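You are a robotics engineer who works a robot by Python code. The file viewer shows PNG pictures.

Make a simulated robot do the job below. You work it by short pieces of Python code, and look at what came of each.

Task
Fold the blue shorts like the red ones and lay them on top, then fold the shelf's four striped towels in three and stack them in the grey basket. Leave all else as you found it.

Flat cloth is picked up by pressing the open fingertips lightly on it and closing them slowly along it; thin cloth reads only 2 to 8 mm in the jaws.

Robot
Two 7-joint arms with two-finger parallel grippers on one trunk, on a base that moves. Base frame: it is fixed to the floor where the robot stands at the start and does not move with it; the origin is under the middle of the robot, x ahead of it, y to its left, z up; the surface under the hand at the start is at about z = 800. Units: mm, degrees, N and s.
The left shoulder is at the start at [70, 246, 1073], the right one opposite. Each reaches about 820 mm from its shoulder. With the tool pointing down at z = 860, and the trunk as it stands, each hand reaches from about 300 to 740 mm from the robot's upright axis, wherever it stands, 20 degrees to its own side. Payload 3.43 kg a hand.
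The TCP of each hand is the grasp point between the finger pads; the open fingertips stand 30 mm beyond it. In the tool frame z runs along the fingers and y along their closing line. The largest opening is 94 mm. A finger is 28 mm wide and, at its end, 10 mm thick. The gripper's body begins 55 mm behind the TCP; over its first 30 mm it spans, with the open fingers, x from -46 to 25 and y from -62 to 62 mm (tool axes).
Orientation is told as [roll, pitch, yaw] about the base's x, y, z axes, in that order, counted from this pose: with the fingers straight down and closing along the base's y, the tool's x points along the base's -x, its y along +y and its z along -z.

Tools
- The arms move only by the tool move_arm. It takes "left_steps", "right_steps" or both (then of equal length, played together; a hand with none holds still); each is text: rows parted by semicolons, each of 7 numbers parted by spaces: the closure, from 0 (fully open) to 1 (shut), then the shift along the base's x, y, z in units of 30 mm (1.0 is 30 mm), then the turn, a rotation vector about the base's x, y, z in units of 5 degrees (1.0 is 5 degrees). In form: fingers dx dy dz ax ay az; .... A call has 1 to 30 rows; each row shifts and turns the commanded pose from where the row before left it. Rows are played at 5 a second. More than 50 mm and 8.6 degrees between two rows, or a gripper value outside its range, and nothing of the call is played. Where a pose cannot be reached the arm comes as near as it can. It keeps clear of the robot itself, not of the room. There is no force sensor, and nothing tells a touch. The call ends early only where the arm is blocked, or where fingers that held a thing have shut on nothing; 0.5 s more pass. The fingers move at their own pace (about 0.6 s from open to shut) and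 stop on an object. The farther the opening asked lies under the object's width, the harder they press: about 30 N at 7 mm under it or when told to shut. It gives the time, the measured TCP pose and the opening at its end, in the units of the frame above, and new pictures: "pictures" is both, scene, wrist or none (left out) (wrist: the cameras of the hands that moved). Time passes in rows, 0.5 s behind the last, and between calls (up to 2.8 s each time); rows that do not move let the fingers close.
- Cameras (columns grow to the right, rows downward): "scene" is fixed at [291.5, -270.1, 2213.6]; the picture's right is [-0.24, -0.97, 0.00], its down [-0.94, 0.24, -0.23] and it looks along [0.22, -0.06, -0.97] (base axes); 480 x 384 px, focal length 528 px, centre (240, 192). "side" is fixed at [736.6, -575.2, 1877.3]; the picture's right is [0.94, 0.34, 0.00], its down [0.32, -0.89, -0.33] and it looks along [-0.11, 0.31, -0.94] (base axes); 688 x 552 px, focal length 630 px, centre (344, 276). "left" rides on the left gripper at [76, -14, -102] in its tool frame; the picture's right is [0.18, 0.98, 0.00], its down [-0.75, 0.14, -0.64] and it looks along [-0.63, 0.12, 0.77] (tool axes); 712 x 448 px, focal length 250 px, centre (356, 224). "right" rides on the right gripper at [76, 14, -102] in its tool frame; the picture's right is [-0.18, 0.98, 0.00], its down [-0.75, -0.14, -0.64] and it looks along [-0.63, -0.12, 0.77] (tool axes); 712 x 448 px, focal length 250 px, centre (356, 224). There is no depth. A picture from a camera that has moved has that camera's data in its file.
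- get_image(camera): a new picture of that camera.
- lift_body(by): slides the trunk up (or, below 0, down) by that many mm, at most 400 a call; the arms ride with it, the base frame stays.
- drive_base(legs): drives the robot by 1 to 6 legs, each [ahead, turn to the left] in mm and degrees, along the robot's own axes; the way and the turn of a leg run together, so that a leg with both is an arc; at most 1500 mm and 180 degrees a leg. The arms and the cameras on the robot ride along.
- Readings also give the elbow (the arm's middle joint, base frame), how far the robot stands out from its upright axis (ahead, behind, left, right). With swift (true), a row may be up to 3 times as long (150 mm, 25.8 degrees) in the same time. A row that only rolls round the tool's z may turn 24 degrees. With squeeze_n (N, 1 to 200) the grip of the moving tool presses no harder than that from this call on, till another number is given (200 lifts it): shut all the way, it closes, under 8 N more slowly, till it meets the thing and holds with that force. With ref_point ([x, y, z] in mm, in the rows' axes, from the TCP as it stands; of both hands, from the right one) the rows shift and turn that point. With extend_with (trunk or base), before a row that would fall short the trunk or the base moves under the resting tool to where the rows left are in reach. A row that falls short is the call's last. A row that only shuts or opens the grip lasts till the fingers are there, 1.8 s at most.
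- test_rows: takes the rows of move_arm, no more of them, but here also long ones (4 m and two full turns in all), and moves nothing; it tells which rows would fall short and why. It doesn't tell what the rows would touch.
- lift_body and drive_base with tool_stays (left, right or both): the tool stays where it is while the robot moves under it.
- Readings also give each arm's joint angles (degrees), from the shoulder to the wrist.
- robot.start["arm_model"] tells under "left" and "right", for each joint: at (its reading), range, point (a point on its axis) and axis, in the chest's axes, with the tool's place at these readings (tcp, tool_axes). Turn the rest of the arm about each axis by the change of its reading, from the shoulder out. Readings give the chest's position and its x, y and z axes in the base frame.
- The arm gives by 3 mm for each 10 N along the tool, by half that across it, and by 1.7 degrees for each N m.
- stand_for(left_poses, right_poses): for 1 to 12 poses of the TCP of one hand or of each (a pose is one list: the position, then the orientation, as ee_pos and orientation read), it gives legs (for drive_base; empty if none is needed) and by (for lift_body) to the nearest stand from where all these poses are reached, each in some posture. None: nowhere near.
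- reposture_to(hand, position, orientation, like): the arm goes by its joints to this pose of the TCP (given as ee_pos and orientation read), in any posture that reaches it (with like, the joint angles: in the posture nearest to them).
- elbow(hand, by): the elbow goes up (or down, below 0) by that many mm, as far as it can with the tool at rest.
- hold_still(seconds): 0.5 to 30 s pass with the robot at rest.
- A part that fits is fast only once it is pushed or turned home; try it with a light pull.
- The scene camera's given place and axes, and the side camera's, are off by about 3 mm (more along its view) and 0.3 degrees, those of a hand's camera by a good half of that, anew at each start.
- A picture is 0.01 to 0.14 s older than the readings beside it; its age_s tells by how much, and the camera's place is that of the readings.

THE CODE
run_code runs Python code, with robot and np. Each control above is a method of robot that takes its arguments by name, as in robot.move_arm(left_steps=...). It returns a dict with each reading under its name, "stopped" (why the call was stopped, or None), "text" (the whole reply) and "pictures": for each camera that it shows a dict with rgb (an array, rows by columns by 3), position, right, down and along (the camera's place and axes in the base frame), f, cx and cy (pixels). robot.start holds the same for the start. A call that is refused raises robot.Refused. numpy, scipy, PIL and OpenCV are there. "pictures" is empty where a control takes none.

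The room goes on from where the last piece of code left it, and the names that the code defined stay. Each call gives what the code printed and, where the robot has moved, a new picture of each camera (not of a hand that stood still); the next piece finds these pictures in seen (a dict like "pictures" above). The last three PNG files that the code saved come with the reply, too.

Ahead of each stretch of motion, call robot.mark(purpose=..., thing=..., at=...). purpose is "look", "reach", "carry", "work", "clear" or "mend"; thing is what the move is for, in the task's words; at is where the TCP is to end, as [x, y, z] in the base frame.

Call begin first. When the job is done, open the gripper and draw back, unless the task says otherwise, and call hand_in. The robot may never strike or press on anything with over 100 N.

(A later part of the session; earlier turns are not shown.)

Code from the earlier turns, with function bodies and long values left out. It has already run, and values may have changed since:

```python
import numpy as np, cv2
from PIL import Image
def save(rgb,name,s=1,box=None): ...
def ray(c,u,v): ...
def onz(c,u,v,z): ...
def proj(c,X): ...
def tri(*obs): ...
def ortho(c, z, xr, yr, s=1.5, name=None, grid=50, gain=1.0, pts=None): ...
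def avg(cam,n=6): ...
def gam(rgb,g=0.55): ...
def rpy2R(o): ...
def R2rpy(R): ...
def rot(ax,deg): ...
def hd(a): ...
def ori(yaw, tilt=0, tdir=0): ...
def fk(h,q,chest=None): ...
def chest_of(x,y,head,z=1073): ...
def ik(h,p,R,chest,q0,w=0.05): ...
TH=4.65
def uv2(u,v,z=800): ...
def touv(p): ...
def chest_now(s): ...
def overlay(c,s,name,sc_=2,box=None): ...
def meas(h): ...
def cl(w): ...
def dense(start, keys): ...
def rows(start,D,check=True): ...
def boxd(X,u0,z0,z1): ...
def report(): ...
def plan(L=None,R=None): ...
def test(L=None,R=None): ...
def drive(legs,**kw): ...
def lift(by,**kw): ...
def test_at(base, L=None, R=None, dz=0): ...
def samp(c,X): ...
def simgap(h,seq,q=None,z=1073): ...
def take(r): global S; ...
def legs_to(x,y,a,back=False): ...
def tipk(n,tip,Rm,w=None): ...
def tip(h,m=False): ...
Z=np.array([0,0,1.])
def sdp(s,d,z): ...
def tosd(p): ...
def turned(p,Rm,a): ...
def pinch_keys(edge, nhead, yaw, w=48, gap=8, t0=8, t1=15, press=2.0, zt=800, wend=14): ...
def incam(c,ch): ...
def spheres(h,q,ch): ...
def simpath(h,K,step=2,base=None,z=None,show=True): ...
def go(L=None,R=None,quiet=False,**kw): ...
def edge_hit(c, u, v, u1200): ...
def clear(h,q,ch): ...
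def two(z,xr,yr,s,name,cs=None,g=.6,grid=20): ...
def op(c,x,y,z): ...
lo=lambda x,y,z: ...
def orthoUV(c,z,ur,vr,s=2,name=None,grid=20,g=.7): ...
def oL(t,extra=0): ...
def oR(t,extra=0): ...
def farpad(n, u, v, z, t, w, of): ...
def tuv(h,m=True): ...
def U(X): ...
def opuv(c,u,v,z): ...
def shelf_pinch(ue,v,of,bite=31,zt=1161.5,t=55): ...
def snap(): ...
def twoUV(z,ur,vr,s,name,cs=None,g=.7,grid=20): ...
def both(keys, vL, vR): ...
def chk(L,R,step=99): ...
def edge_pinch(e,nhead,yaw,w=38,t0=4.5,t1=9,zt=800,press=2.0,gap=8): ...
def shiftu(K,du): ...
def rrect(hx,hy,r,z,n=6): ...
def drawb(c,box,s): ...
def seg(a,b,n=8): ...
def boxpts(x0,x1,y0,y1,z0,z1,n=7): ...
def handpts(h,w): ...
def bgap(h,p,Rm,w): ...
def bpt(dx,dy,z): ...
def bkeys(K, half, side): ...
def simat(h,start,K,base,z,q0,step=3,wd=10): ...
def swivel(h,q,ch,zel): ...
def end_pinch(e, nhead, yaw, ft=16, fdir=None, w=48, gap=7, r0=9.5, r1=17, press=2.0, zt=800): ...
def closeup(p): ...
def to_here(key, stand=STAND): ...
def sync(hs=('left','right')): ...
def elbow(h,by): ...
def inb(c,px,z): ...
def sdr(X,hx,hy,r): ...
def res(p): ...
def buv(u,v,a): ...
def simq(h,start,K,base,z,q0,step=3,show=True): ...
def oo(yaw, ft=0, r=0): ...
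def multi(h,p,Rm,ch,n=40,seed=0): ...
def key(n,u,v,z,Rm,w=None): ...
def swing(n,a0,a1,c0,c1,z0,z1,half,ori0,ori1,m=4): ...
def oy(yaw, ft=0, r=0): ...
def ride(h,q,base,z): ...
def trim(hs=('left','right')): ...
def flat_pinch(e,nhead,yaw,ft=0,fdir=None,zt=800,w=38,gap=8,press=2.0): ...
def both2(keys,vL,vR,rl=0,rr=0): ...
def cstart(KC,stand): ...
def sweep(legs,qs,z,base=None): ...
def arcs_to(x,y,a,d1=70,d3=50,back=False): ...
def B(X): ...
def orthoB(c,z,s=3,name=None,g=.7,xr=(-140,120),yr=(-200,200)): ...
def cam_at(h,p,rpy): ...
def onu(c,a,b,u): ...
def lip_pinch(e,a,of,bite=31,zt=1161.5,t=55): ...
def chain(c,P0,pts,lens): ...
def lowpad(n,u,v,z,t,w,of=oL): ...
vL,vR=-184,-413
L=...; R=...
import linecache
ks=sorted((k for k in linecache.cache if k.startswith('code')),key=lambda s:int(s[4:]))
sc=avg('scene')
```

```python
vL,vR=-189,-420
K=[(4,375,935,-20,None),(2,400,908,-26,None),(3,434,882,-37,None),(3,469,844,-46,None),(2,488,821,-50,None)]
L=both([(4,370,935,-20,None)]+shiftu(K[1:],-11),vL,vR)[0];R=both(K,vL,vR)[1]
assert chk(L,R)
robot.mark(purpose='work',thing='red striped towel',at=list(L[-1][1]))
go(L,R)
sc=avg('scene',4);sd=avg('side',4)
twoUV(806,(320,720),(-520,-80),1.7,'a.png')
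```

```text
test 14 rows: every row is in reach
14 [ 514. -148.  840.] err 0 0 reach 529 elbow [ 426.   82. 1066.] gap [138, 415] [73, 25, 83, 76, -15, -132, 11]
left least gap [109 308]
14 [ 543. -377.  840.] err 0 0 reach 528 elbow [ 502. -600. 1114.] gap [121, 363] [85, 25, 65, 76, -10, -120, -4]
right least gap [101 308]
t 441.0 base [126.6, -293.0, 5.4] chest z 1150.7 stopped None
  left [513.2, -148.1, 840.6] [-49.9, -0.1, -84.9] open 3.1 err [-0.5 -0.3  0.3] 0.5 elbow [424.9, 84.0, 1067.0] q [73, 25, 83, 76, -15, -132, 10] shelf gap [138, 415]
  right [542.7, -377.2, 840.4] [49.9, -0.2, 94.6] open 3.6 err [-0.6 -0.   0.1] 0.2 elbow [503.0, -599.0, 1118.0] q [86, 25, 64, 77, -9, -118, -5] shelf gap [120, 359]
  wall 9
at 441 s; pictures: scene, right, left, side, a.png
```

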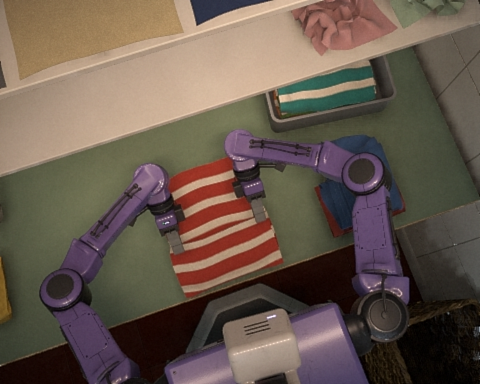

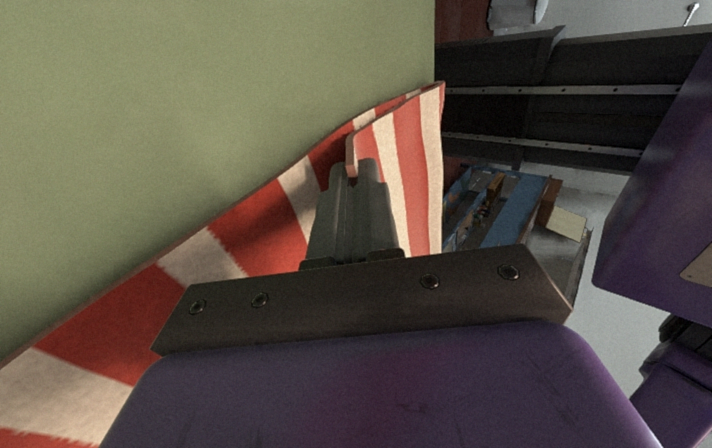

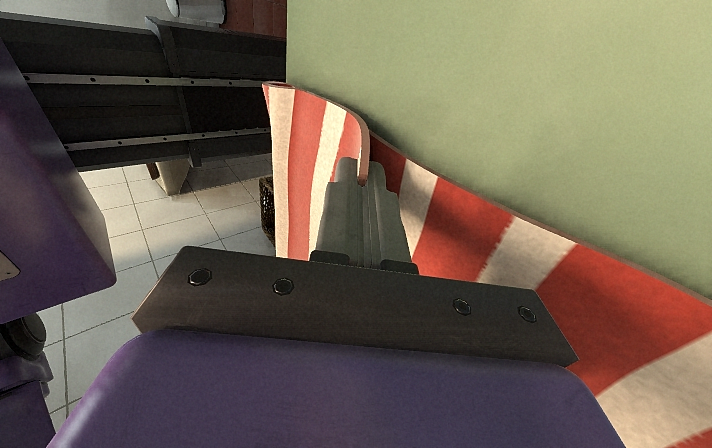

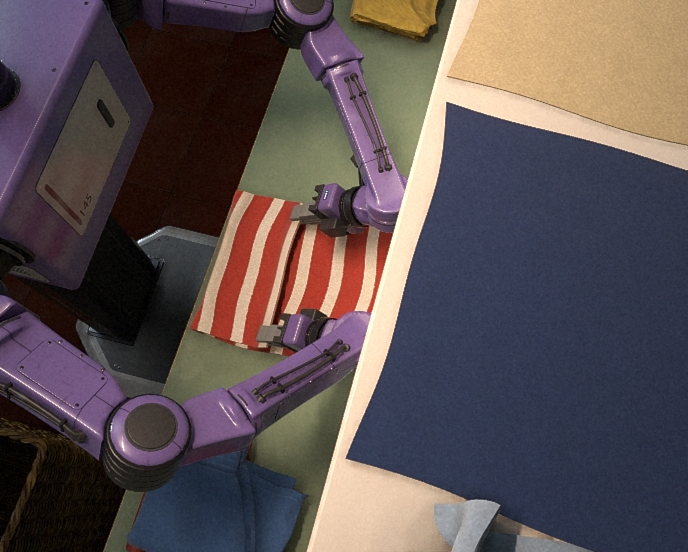

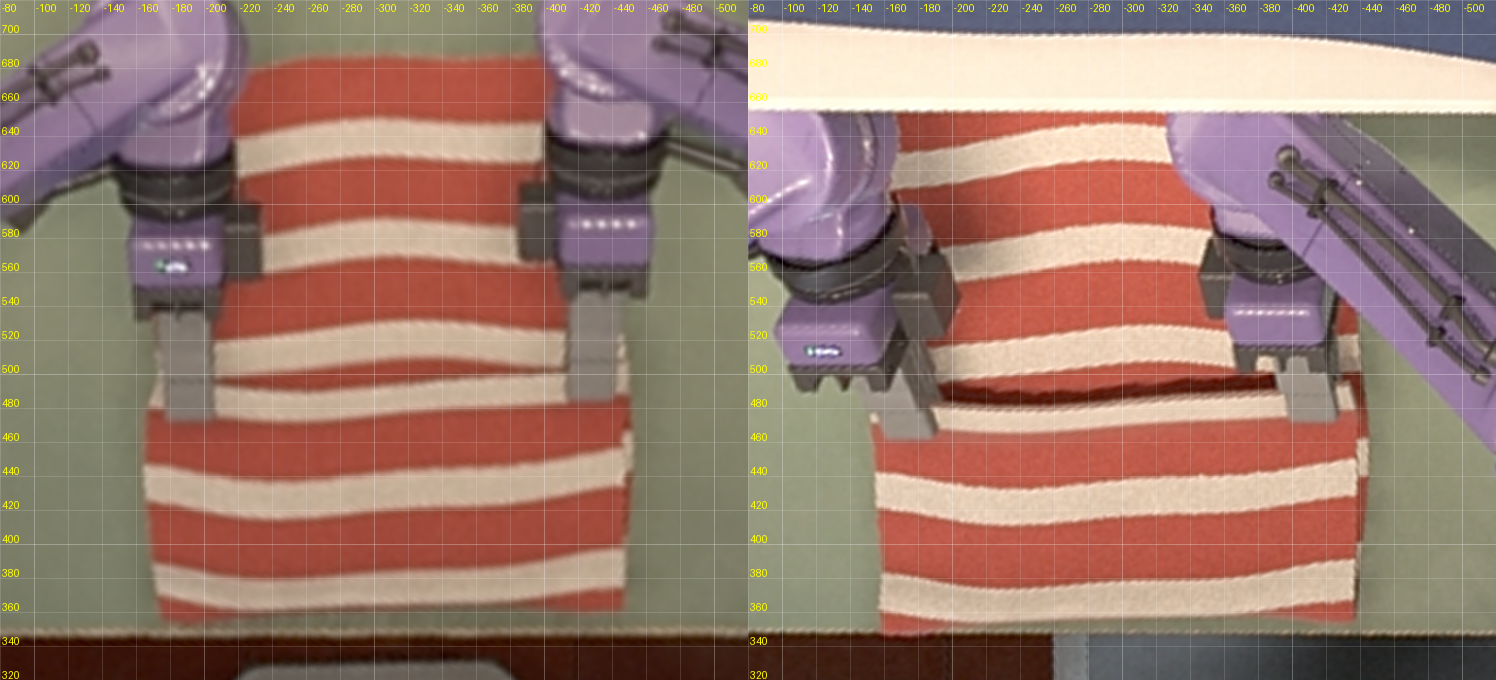

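```python
trim()
vL,vR=-192,-423
K=[(2,488,819,-50,None),(3,483,825,-50,20),(3,537,829,-48,24)]
L=both(shiftu(K,-10),vL,vR)[0];R=both(K,vL,vR)[1]
L2=[key(7,647,-181,842,oL(-8),38)];R2=[key(7,663,-404,842,oR(-8),38)]
assert chk(L+L2,R+R2,6)
robot.mark(purpose='clear',thing='red striped towel',at=list(L[-1][1]))
go(L,R)
sc=avg('scene',4);sd=avg('side',4)
twoUV(806,(320,720),(-520,-80),1.7,'a.png')
```

```text
test 15 rows: every row is in reach
6 [ 522. -150.  846.] err 0 0 reach 535 elbow [ 429.   76. 1071.] gap [130, 409] [74, 23, 83, 74, -13, -133, 11]
12 [ 631. -134.  864.] err 0 0 reach 553 elbow [ 438.   66. 1087.] gap [56, 391] [77, 21, 92, 67, -41, -123, -2]
15 [ 664. -128.  872.] err 0 0 reach 531 elbow [ 430.   85. 1089.] gap [36, 373] [76, 25, 95, 75, -59, -111, -5]
left least gap [ 36 373]
6 [ 551. -380.  846.] err 0 0 reach 531 elbow [ 503. -597. 1122.] gap [112, 356] [87, 25, 64, 75, -8, -120, -5]
12 [ 663. -359.  864.] err 0 0 reach 557 elbow [ 509. -574. 1142.] gap [47, 334] [90, 20, 69, 66, -30, -107, -14]
15 [ 698. -349.  872.] err 0 0 reach 541 elbow [ 508. -585. 1155.] gap [34, 325] [93, 22, 70, 72, -47, -93, -15]
right least gap [ 34 325]
t 443.1 base [126.6, -293.0, 5.4] chest z 1148.9 stopped None
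  left [563.4, -147.0, 848.9] [-48.2, 0.1, -85.3] open 22.9 err [ 0.3 -0.2 -0.2] 0.2 elbow [443.0, 48.0, 1079.0] q [77, 17, 81, 62, -10, -137, 7] shelf gap [112, 396]
  right [592.2, -376.3, 849.1] [48.2, 0.1, 94.6] open 22.9 err [ 0.5 -0.   0. ] 0.2 elbow [509.0, -570.0, 1118.0] q [86, 19, 64, 63, -4, -126, -6] shelf gap [93, 355]
  wall 5
at 443 s; pictures: scene, right, left, side, a.png
```

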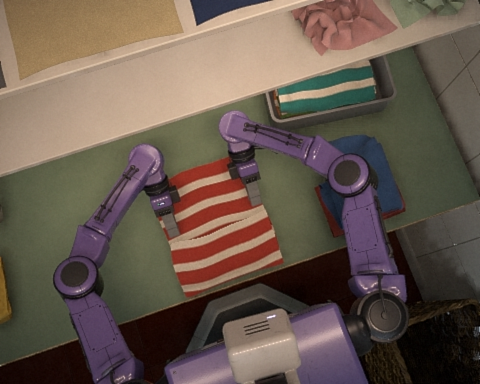

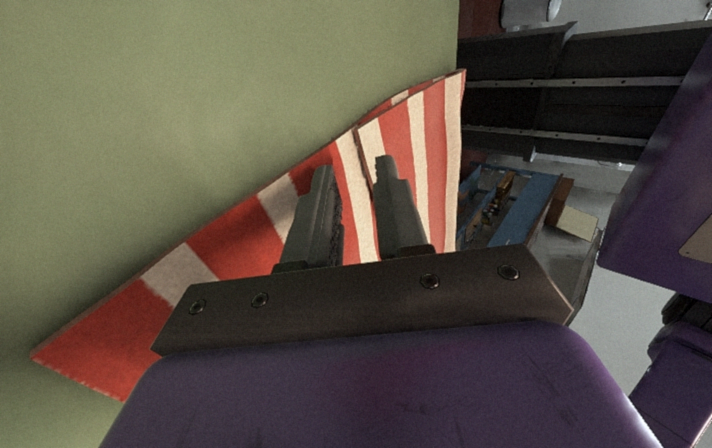

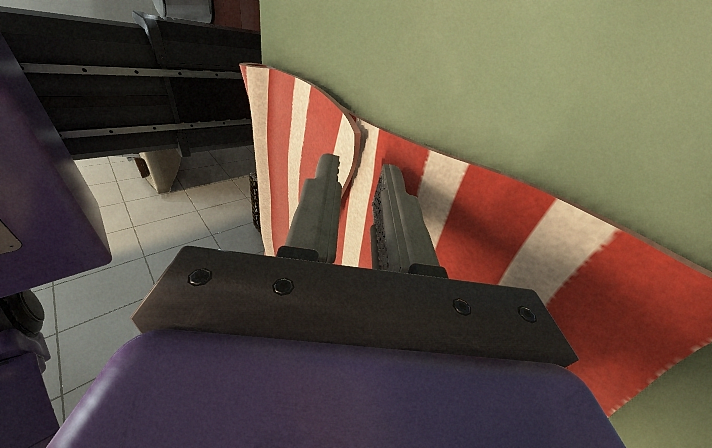

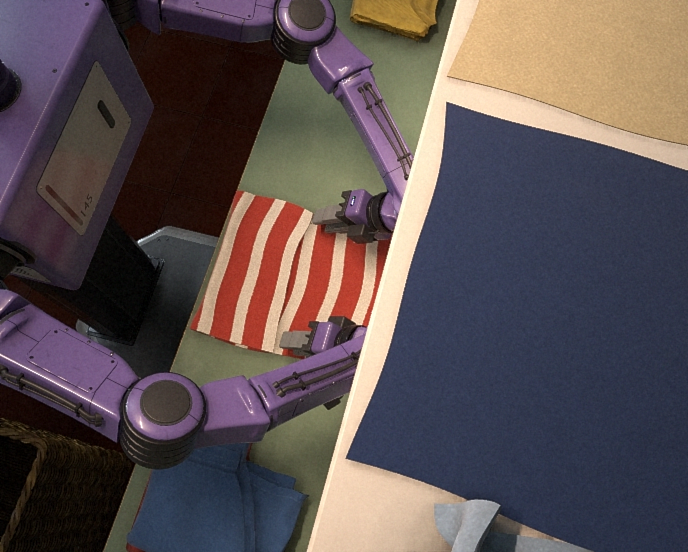

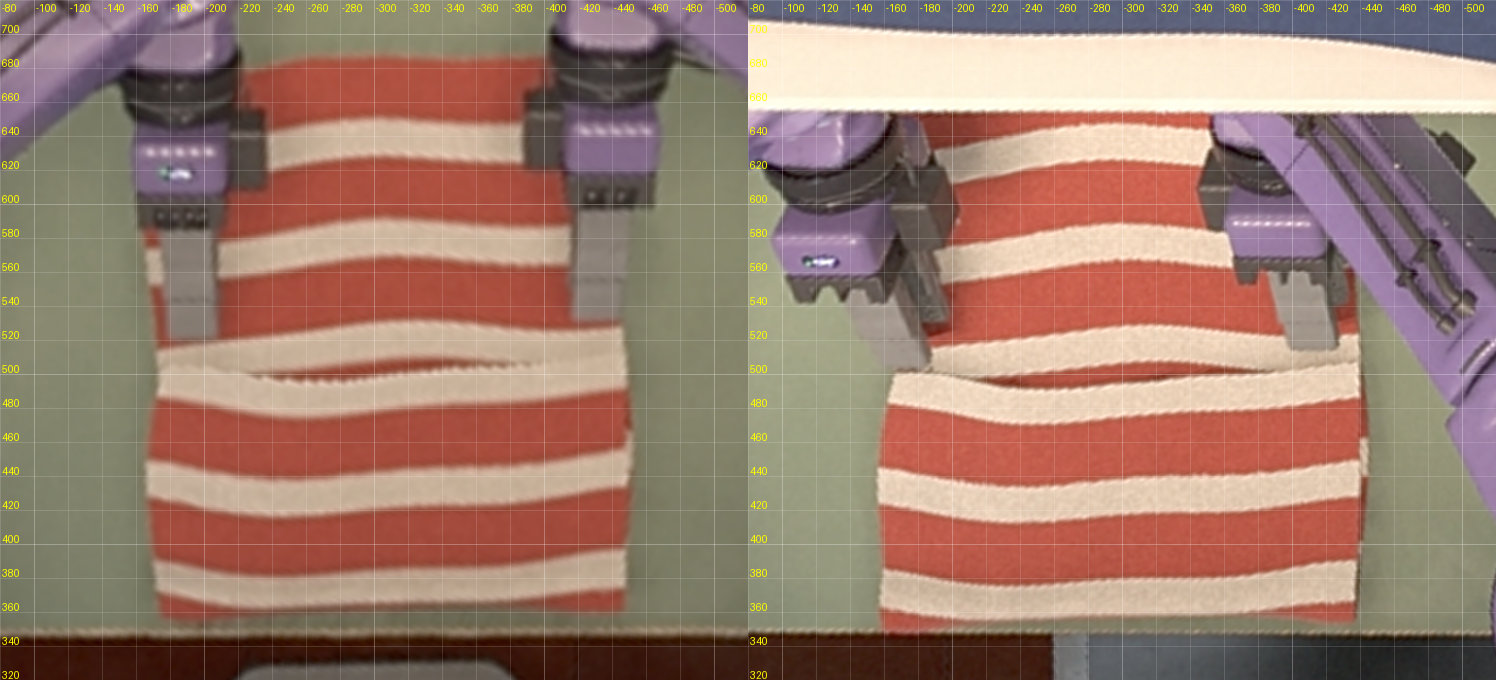

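```python
robot.mark(purpose='reach',thing='red striped towel',at=list(uv2(660,-181,832)))
go(L2,R2)
cl_=avg('left',2);cr_=avg('right',2)
Image.fromarray(np.hstack([np.array(orthoUV(cl_,803,(480,720),(-260,-120),3.5)),np.array(orthoUV(cr_,803,(480,720),(-470,-330),3.5))])).save('b.png')
```

```text
t 445.1 base [126.6, -293.0, 5.4] chest z 1150.3 stopped None
  left [664.7, -127.2, 871.6] [-7.9, 0.0, -85.3] open 39.0 err [ 1.   0.4 -0.1] 0.1 elbow [430.0, 85.0, 1086.0] q [76, 25, 96, 75, -60, -112, -5] shelf gap [36, 373]
  right [698.4, -348.7, 871.8] [7.7, 0.2, 94.6] open 39.0 err [ 0.7 -0.1  0.1] 0.4 elbow [508.0, -586.0, 1151.0] q [92, 23, 71, 72, -48, -94, -14] shelf gap [34, 328]
  wall 2
at 445 s; pictures: scene, right, left, side, b.png
```

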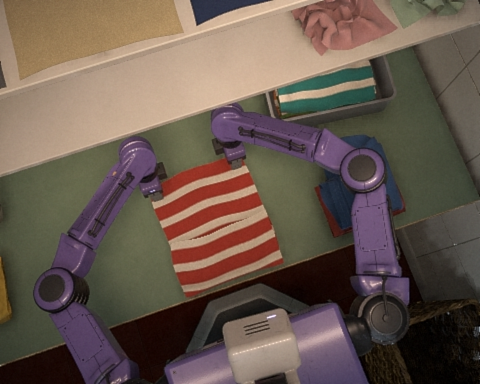

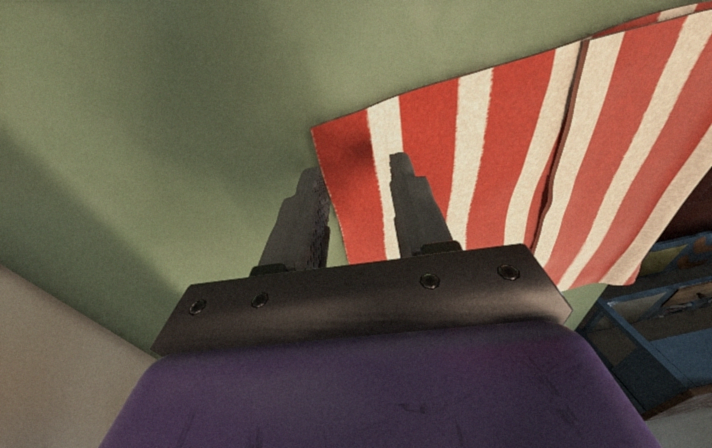

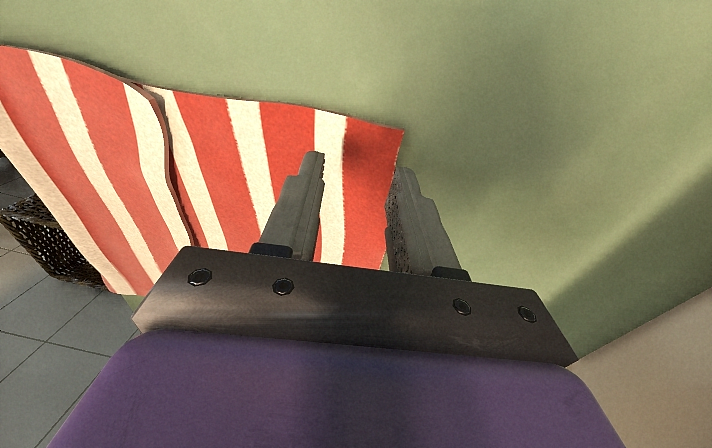

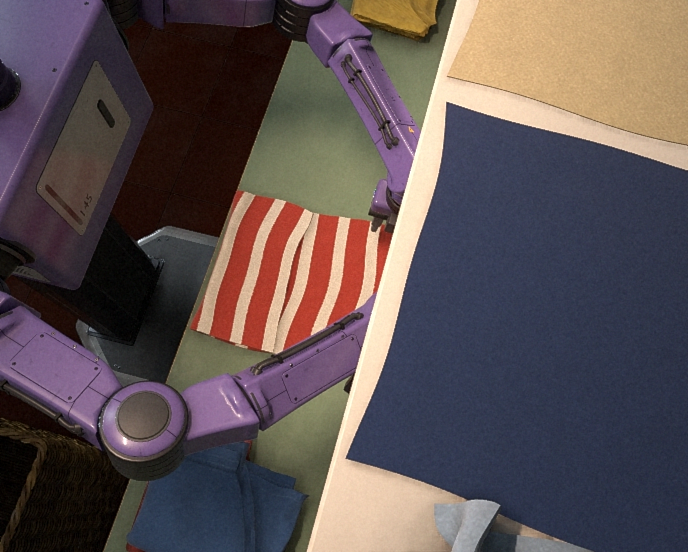

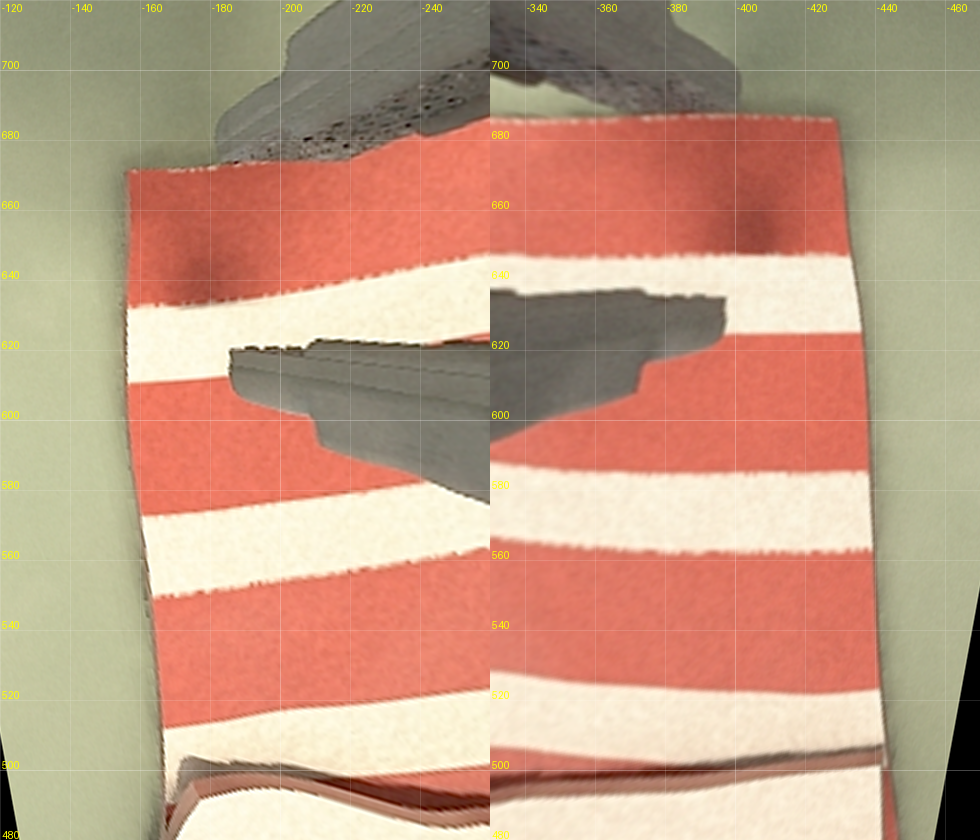

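```python
vL,vR=-181,-404
dL,cL_=edge_pinch(uv2(672.5,vL),TH,TH-90);dR,cR_=edge_pinch(uv2(687.5,vR),TH,TH+90)
a=[key(3,634,vL,843,oL(0))];b=[key(3,649,vR,843,oR(0))]
assert chk(dL+cL_+a,dR+cR_+b)
robot.mark(purpose='reach',thing='red striped towel',at=list(dL[-1][1]))
go(dL+cL_+a,dR+cR_+b)
```

```text
test 16 rows: every row is in reach
16 [ 647. -129.  873.] err 0 0 reach 489 elbow [ 415.  113. 1084.] gap [52, 372] [75, 31, 96, 89, -69, -106, -1]
left least gap [ 44 372]
16 [ 680. -350.  873.] err 0 0 reach 498 elbow [ 500. -616. 1161.] gap [43, 325] [94, 29, 70, 86, -60, -86, -8]
right least gap [ 42 325]
t 453.8 base [126.6, -293.0, 5.4] chest z 1149.9 stopped None
  left [647.5, -128.7, 872.8] [-0.4, -0.2, -85.2] open 3.4 err [ 0.9  0.3 -0.2] 0.5 elbow [415.0, 112.0, 1083.0] q [74, 31, 96, 88, -69, -106, -1] shelf gap [51, 372]
  right [680.4, -349.9, 873.1] [0.3, 0.0, 94.6] open 2.9 err [0.8 0.2 0.1] 0.3 elbow [500.0, -615.0, 1160.0] q [94, 29, 70, 86, -59, -87, -8] shelf gap [43, 326]
  wall 17
at 454 s; pictures: scene, right, left, side
```

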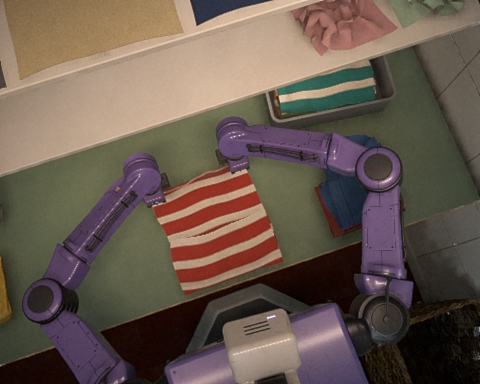

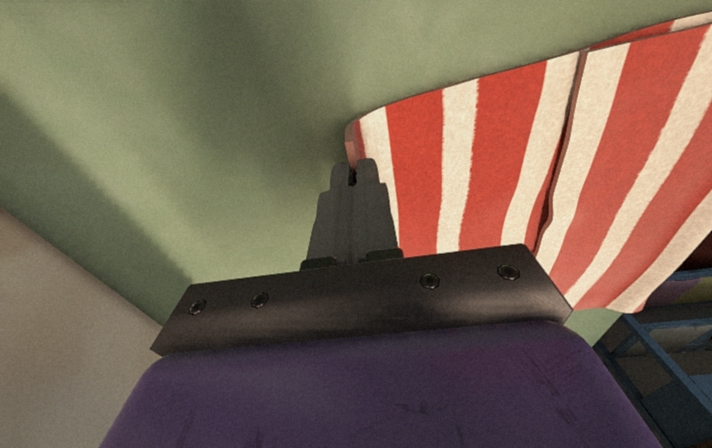

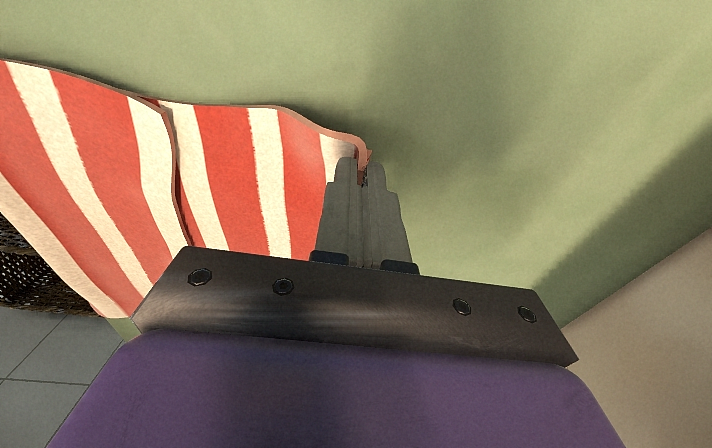

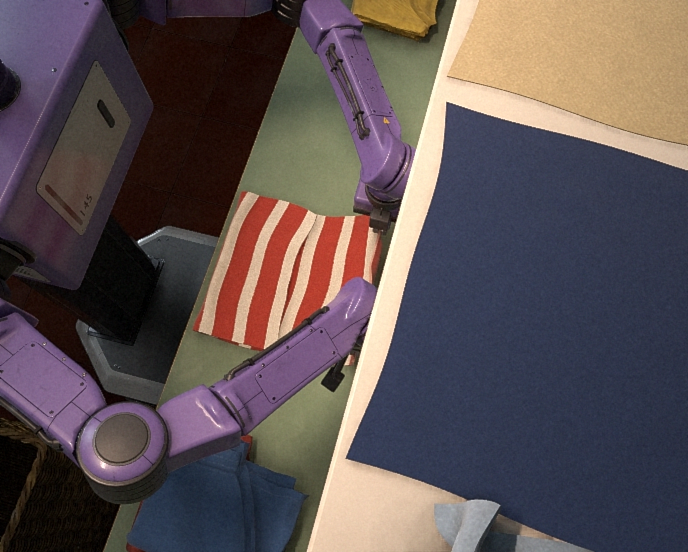

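```python
robot.mark(purpose='work',thing='red striped towel',at=list(uv2(380,-190,846)))
L=[key(2,620,vL-1,880,oL(6)),key(3,595,vL-4,914,oL(14))];R=[key(2,635,vR-2,880,oR(6)),key(3,609,vR-5,914,oR(14))]
assert chk(L,R)
go(L,R,quiet=True)
drive([[-135,0]])
print(tuv('left'),tuv('right'))
sc=avg('scene',4);sd=avg('side',4)
twoUV(810,(320,640),(-520,-80),1.7,'a.png')
```

```text
test 5 rows: every row is in reach
5 [ 601. -137.  943.] err 0 0 reach 395 elbow [ 392.  152. 1112.] gap [100, 330] [80, 41, 97, 113, -76, -107, 15]
left least gap [ 50 330]
5 [ 633. -359.  943.] err 0 0 reach 401 elbow [ 471. -668. 1204.] gap [90, 312] [106, 40, 69, 112, -72, -85, 8]
right least gap [ 40 312]
t 457.4 base [-4.0, -301.2, 5.4] chest z 1150.1 stopped None
  left [464.3, -150.9, 943.1] [13.9, -0.1, -85.3] open 3.4 err [0. 0. 0.] 0.0 elbow [257.0, 139.0, 1114.0] q [81, 41, 96, 113, -76, -107, 14] shelf gap [221, 396]
  right [496.5, -372.7, 943.6] [-14.0, -0.1, 94.5] open 2.9 err [0. 0. 0.] 0.0 elbow [335.0, -681.0, 1206.0] q [106, 40, 69, 112, -72, -84, 8] shelf gap [207, 387]
  wall 3
[ 457.7 -188.1  914. ] [ 471.9 -411.7  914.5]
at 458 s; pictures: scene, right, left, side, a.png
```

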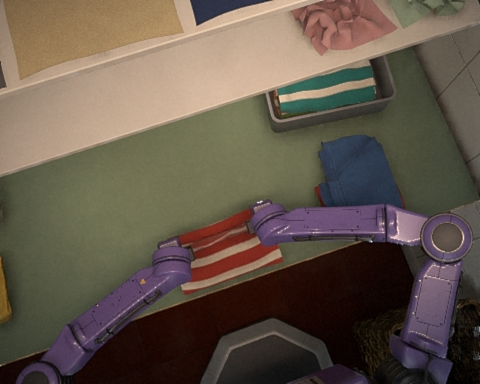

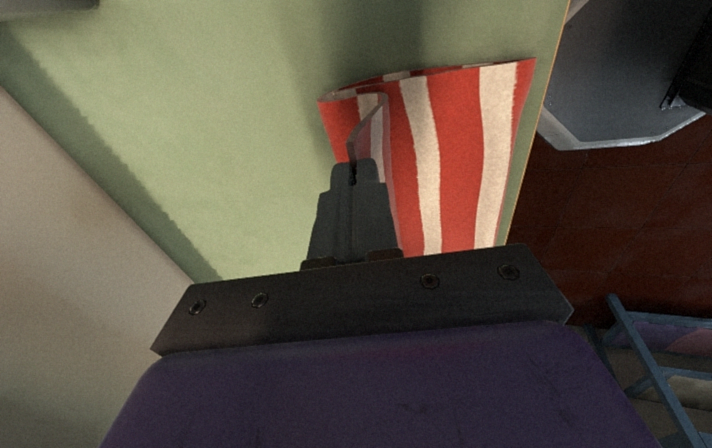

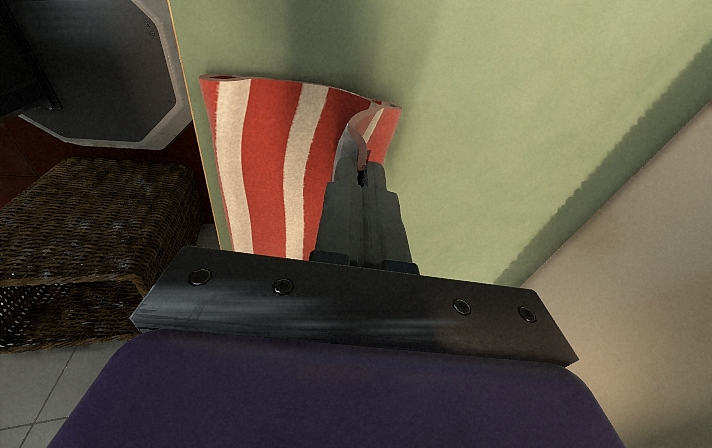

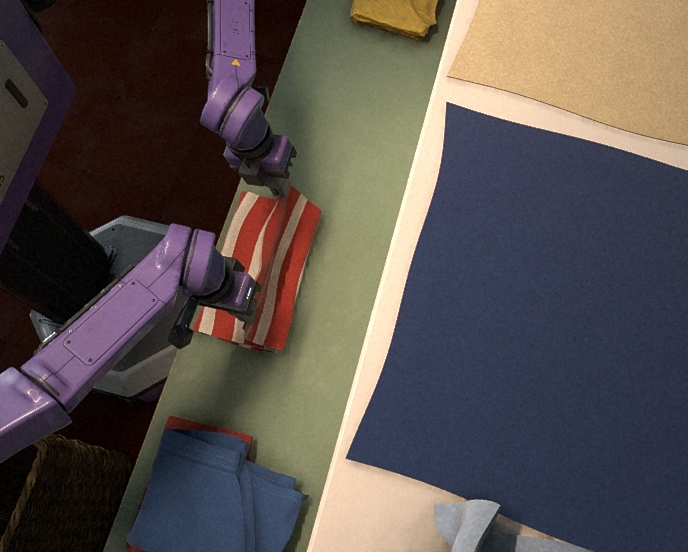

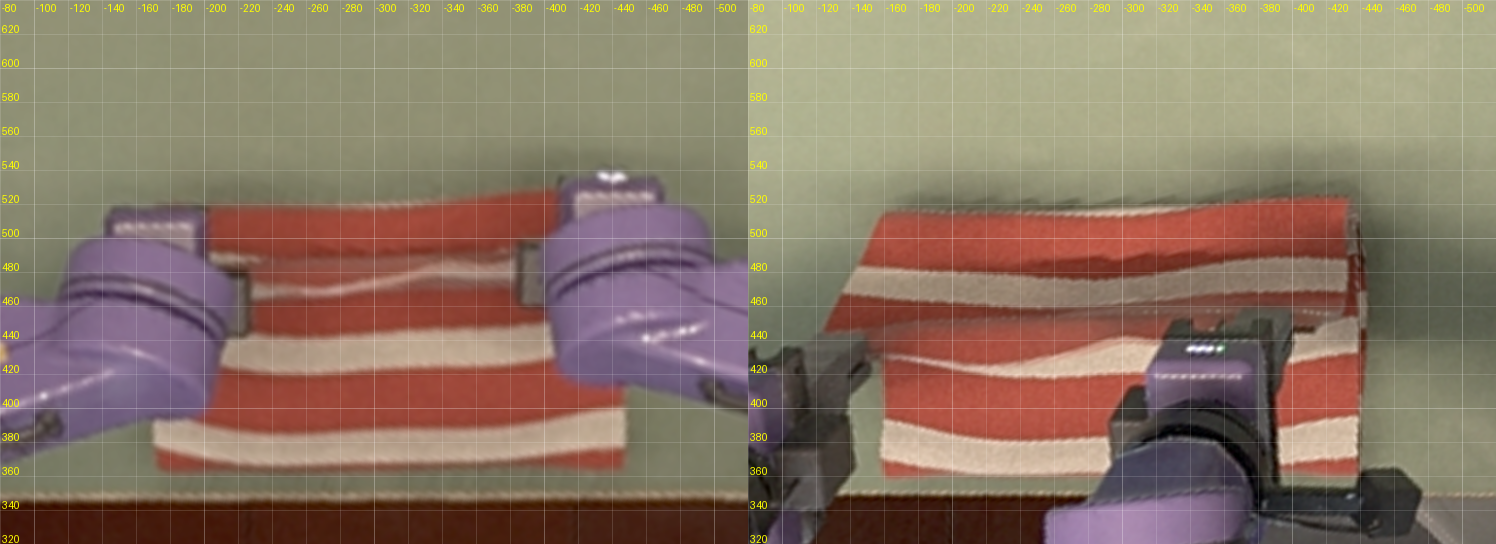

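```python
vL,vR=-191,-416
K=[(3,415,881,28,None),(4,385,824,41,None)]
L=both(shiftu(K,-1),vL,vR)[0];R=both(shiftu(K,1),vL,vR)[1]
assert chk(L,R)
go(L,R)
sc=avg('scene',4);sd=avg('side',4)
twoUV(812,(320,640),(-520,-80),1.7,'a.png')
```

```text
test 7 rows: every row is in reach
7 [ 379. -161.  847.] err 0 0 reach 295 elbow [ 214.  157. 1049.] gap [387, 556] [64, 46, 79, 135, -133, -104, 39]
left least gap [241 419]
7 [ 399. -385.  847.] err 0 0 reach 288 elbow [ 335. -690. 1139.] gap [348, 457] [91, 41, 54, 137, -129, -95, 53]
right least gap [231 412]
t 459.4 base [-3.9, -301.2, 5.4] chest z 1150.3 stopped None
  left [379.8, -160.8, 845.9] [40.8, -0.1, -85.2] open 3.4 err [ 1.2  0.  -0.7] 0.3 elbow [217.0, 157.0, 1051.0] q [65, 46, 78, 135, -132, -104, 39] shelf gap [386, 552]
  right [400.7, -384.3, 846.3] [-40.8, 0.0, 94.9] open 2.6 err [ 1.9  0.6 -0.3] 0.3 elbow [340.0, -685.0, 1148.0] q [94, 40, 52, 137, -128, -94, 54] shelf gap [342, 447]
  wall 3
at 459 s; pictures: scene, right, left, side, a.png
```

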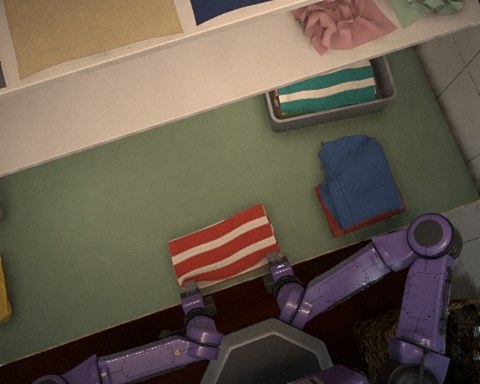

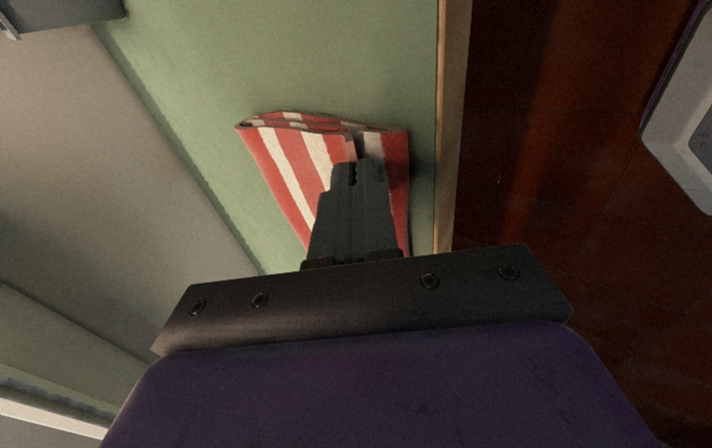

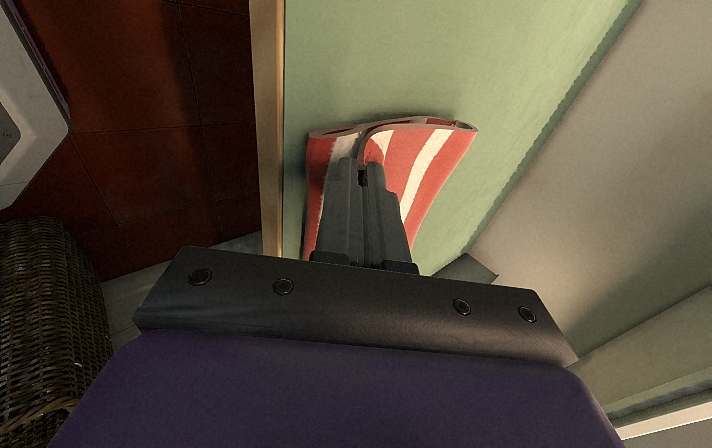

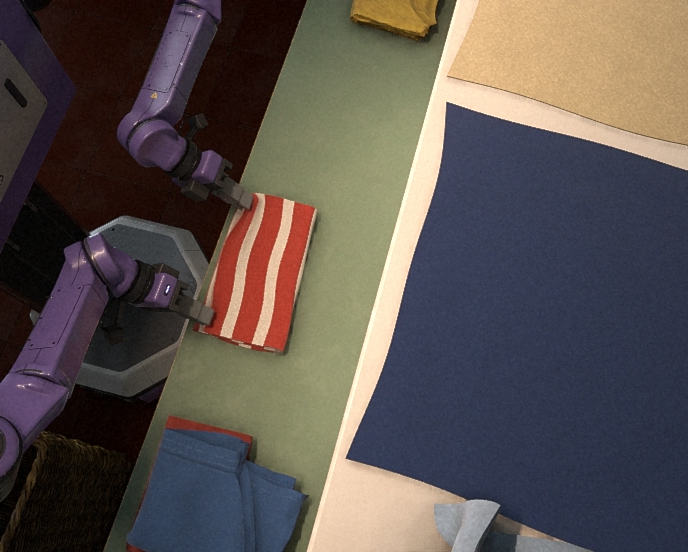

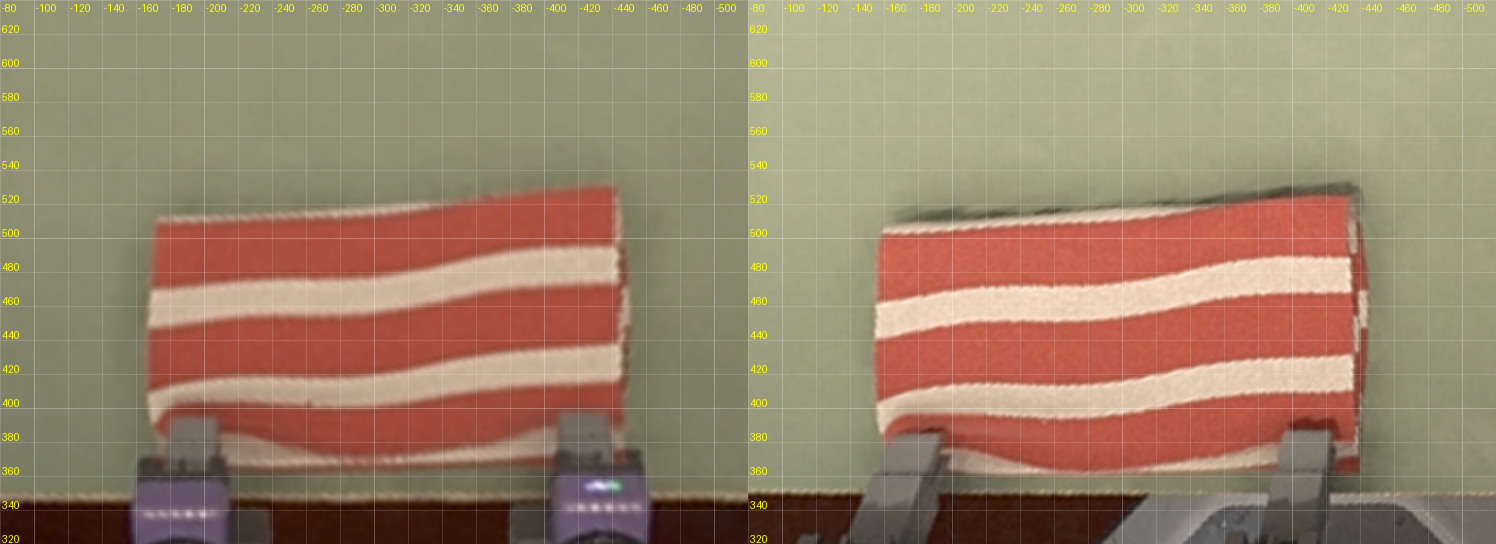

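```python
trim()
vL,vR=-193,-419
K2=[(3,391,830,41,20),(4,342,832,28,24)]
L=both(shiftu(K2,0),vL,vR)[0];R=both(shiftu(K2,1),vL,vR)[1]
pl=end_pinch(uv2(436,-162),TH+90,TH);pr=end_pinch(uv2(446,-443),TH-90,TH)
L2=[key(3,344,vL+3,858,ori(TH-75,21,TH),30),key(5,400,-180,864,ori(TH-42,18,TH),40),tipk(7,pl[0]+Z*32,pl[1],48)]
R2=[key(3,345,vR-3,858,ori(TH+75,21,TH),30),key(5,406,-426,864,ori(TH+42,18,TH),40),tipk(7,pr[0]+Z*32,pr[1],48)]
assert chk(L+L2,R+R2)
robot.mark(purpose='clear',thing='red striped towel',at=list(L[-1][1]))
go(L,R)
sc=avg('scene',3);sd=avg('side',3)
twoUV(812,(320,640),(-520,-80),1.7,'a.png')
```

```text
test 22 rows: every row is in reach
22 [ 442. -139.  868.] err 0 0 reach 369 elbow [ 209.  170. 1067.] gap [281, 477] [65, 50, 98, 119, -95, -88, 96]
left least gap [281 474]
22 [ 473. -394.  868.] err 0 0 reach 370 elbow [ 312. -725. 1156.] gap [272, 466] [95, 50, 67, 119, -92, -68, 96]
right least gap [272 443]
t 461.3 base [-3.9, -301.2, 5.4] chest z 1150.8 stopped None
  left [342.2, -165.8, 859.1] [27.9, -0.2, -85.2] open 24.2 err [-0.3 -0.   0.6] 0.3 elbow [218.0, 160.0, 1060.0] q [66, 47, 83, 139, -112, -108, 39] shelf gap [391, 545]
  right [360.8, -391.4, 858.1] [-27.7, -0.2, 94.6] open 22.6 err [-1.  -0.4 -0.4] 0.4 elbow [331.0, -699.0, 1167.0] q [98, 43, 54, 142, -113, -89, 47] shelf gap [353, 443]
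  wall 2
at 461 s; pictures: scene, right, left, side, a.png
```

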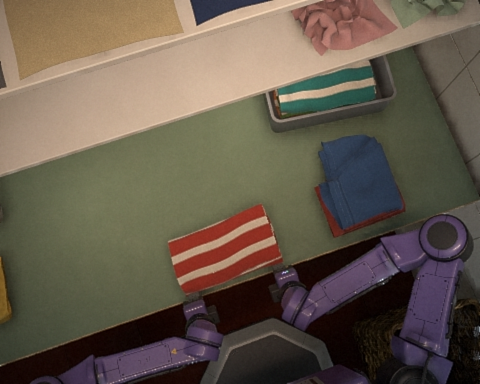

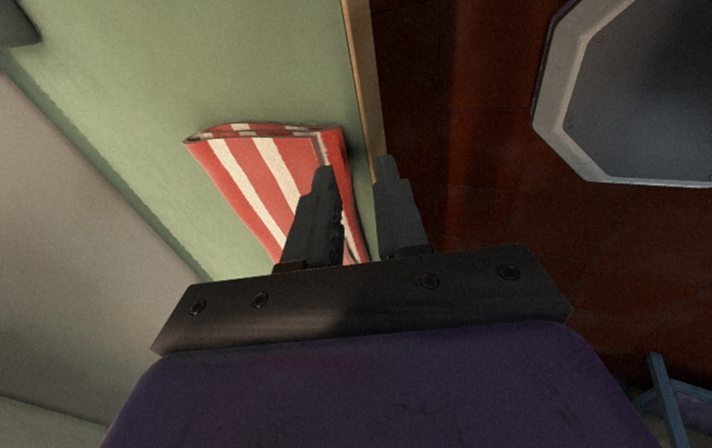

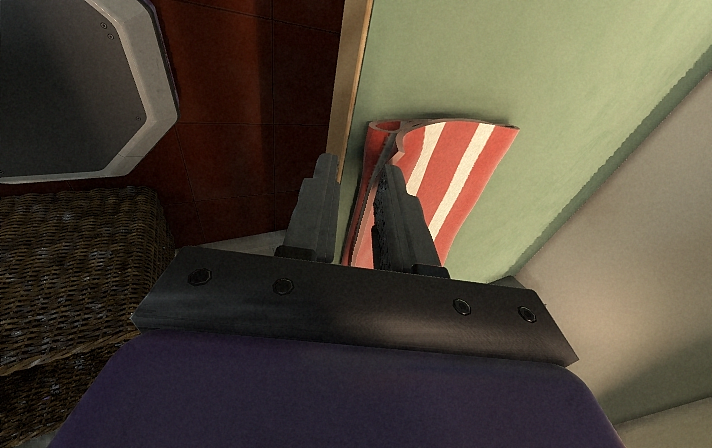

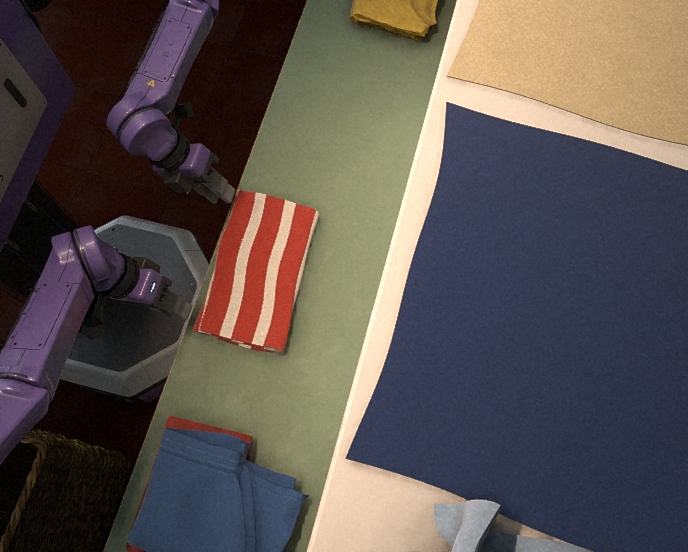

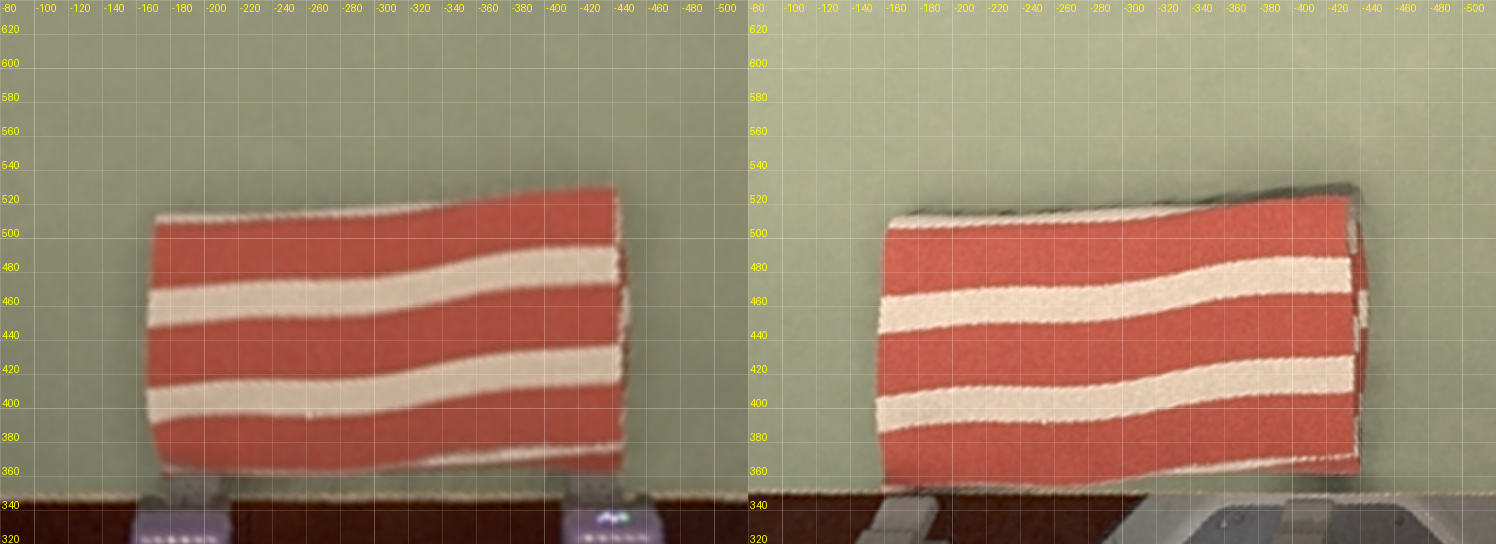

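```python
L2[0]=key(3,341,vL+3,858,ori(TH-75,21,TH),30);R2[0]=key(3,343,vR-3,858,ori(TH+75,21,TH),30)
assert chk(L2,R2)
robot.mark(purpose='reach',thing='red striped towel',at=list(pl[0]+Z*29))
go(L2,R2)
cl_=avg('left',2);cr_=avg('right',2)
Image.fromarray(np.hstack([np.array(orthoUV(cl_,808,(340,550),(-260,-100),3.5)),np.array(orthoUV(cr_,808,(340,550),(-505,-345),3.5))])).save('b.png')
```

```text
test 15 rows: every row is in reach
15 [ 442. -139.  868.] err 0 0 reach 369 elbow [ 208.  170. 1065.] gap [281, 477] [64, 50, 99, 119, -95, -88, 96]
left least gap [281 474]
15 [ 473. -394.  868.] err 0 0 reach 370 elbow [ 312. -725. 1158.] gap [272, 465] [95, 50, 67, 119, -92, -68, 96]
right least gap [272 441]
t 465.0 base [-3.9, -301.2, 5.4] chest z 1149.7 stopped None
  left [442.6, -138.7, 867.8] [-10.0, -15.6, 7.4] open 47.8 err [0.2 0.1 0.2] 0.2 elbow [208.0, 170.0, 1066.0] q [65, 50, 99, 119, -95, -88, 96] shelf gap [281, 476]
  right [472.4, -394.2, 867.0] [9.9, -15.9, 2.0] open 46.8 err [-0.8 -0.5 -0.6] 0.1 elbow [311.0, -726.0, 1156.0] q [95, 50, 67, 119, -92, -68, 96] shelf gap [273, 466]
  wall 2
at 465 s; pictures: scene, right, left, side, b.png
```

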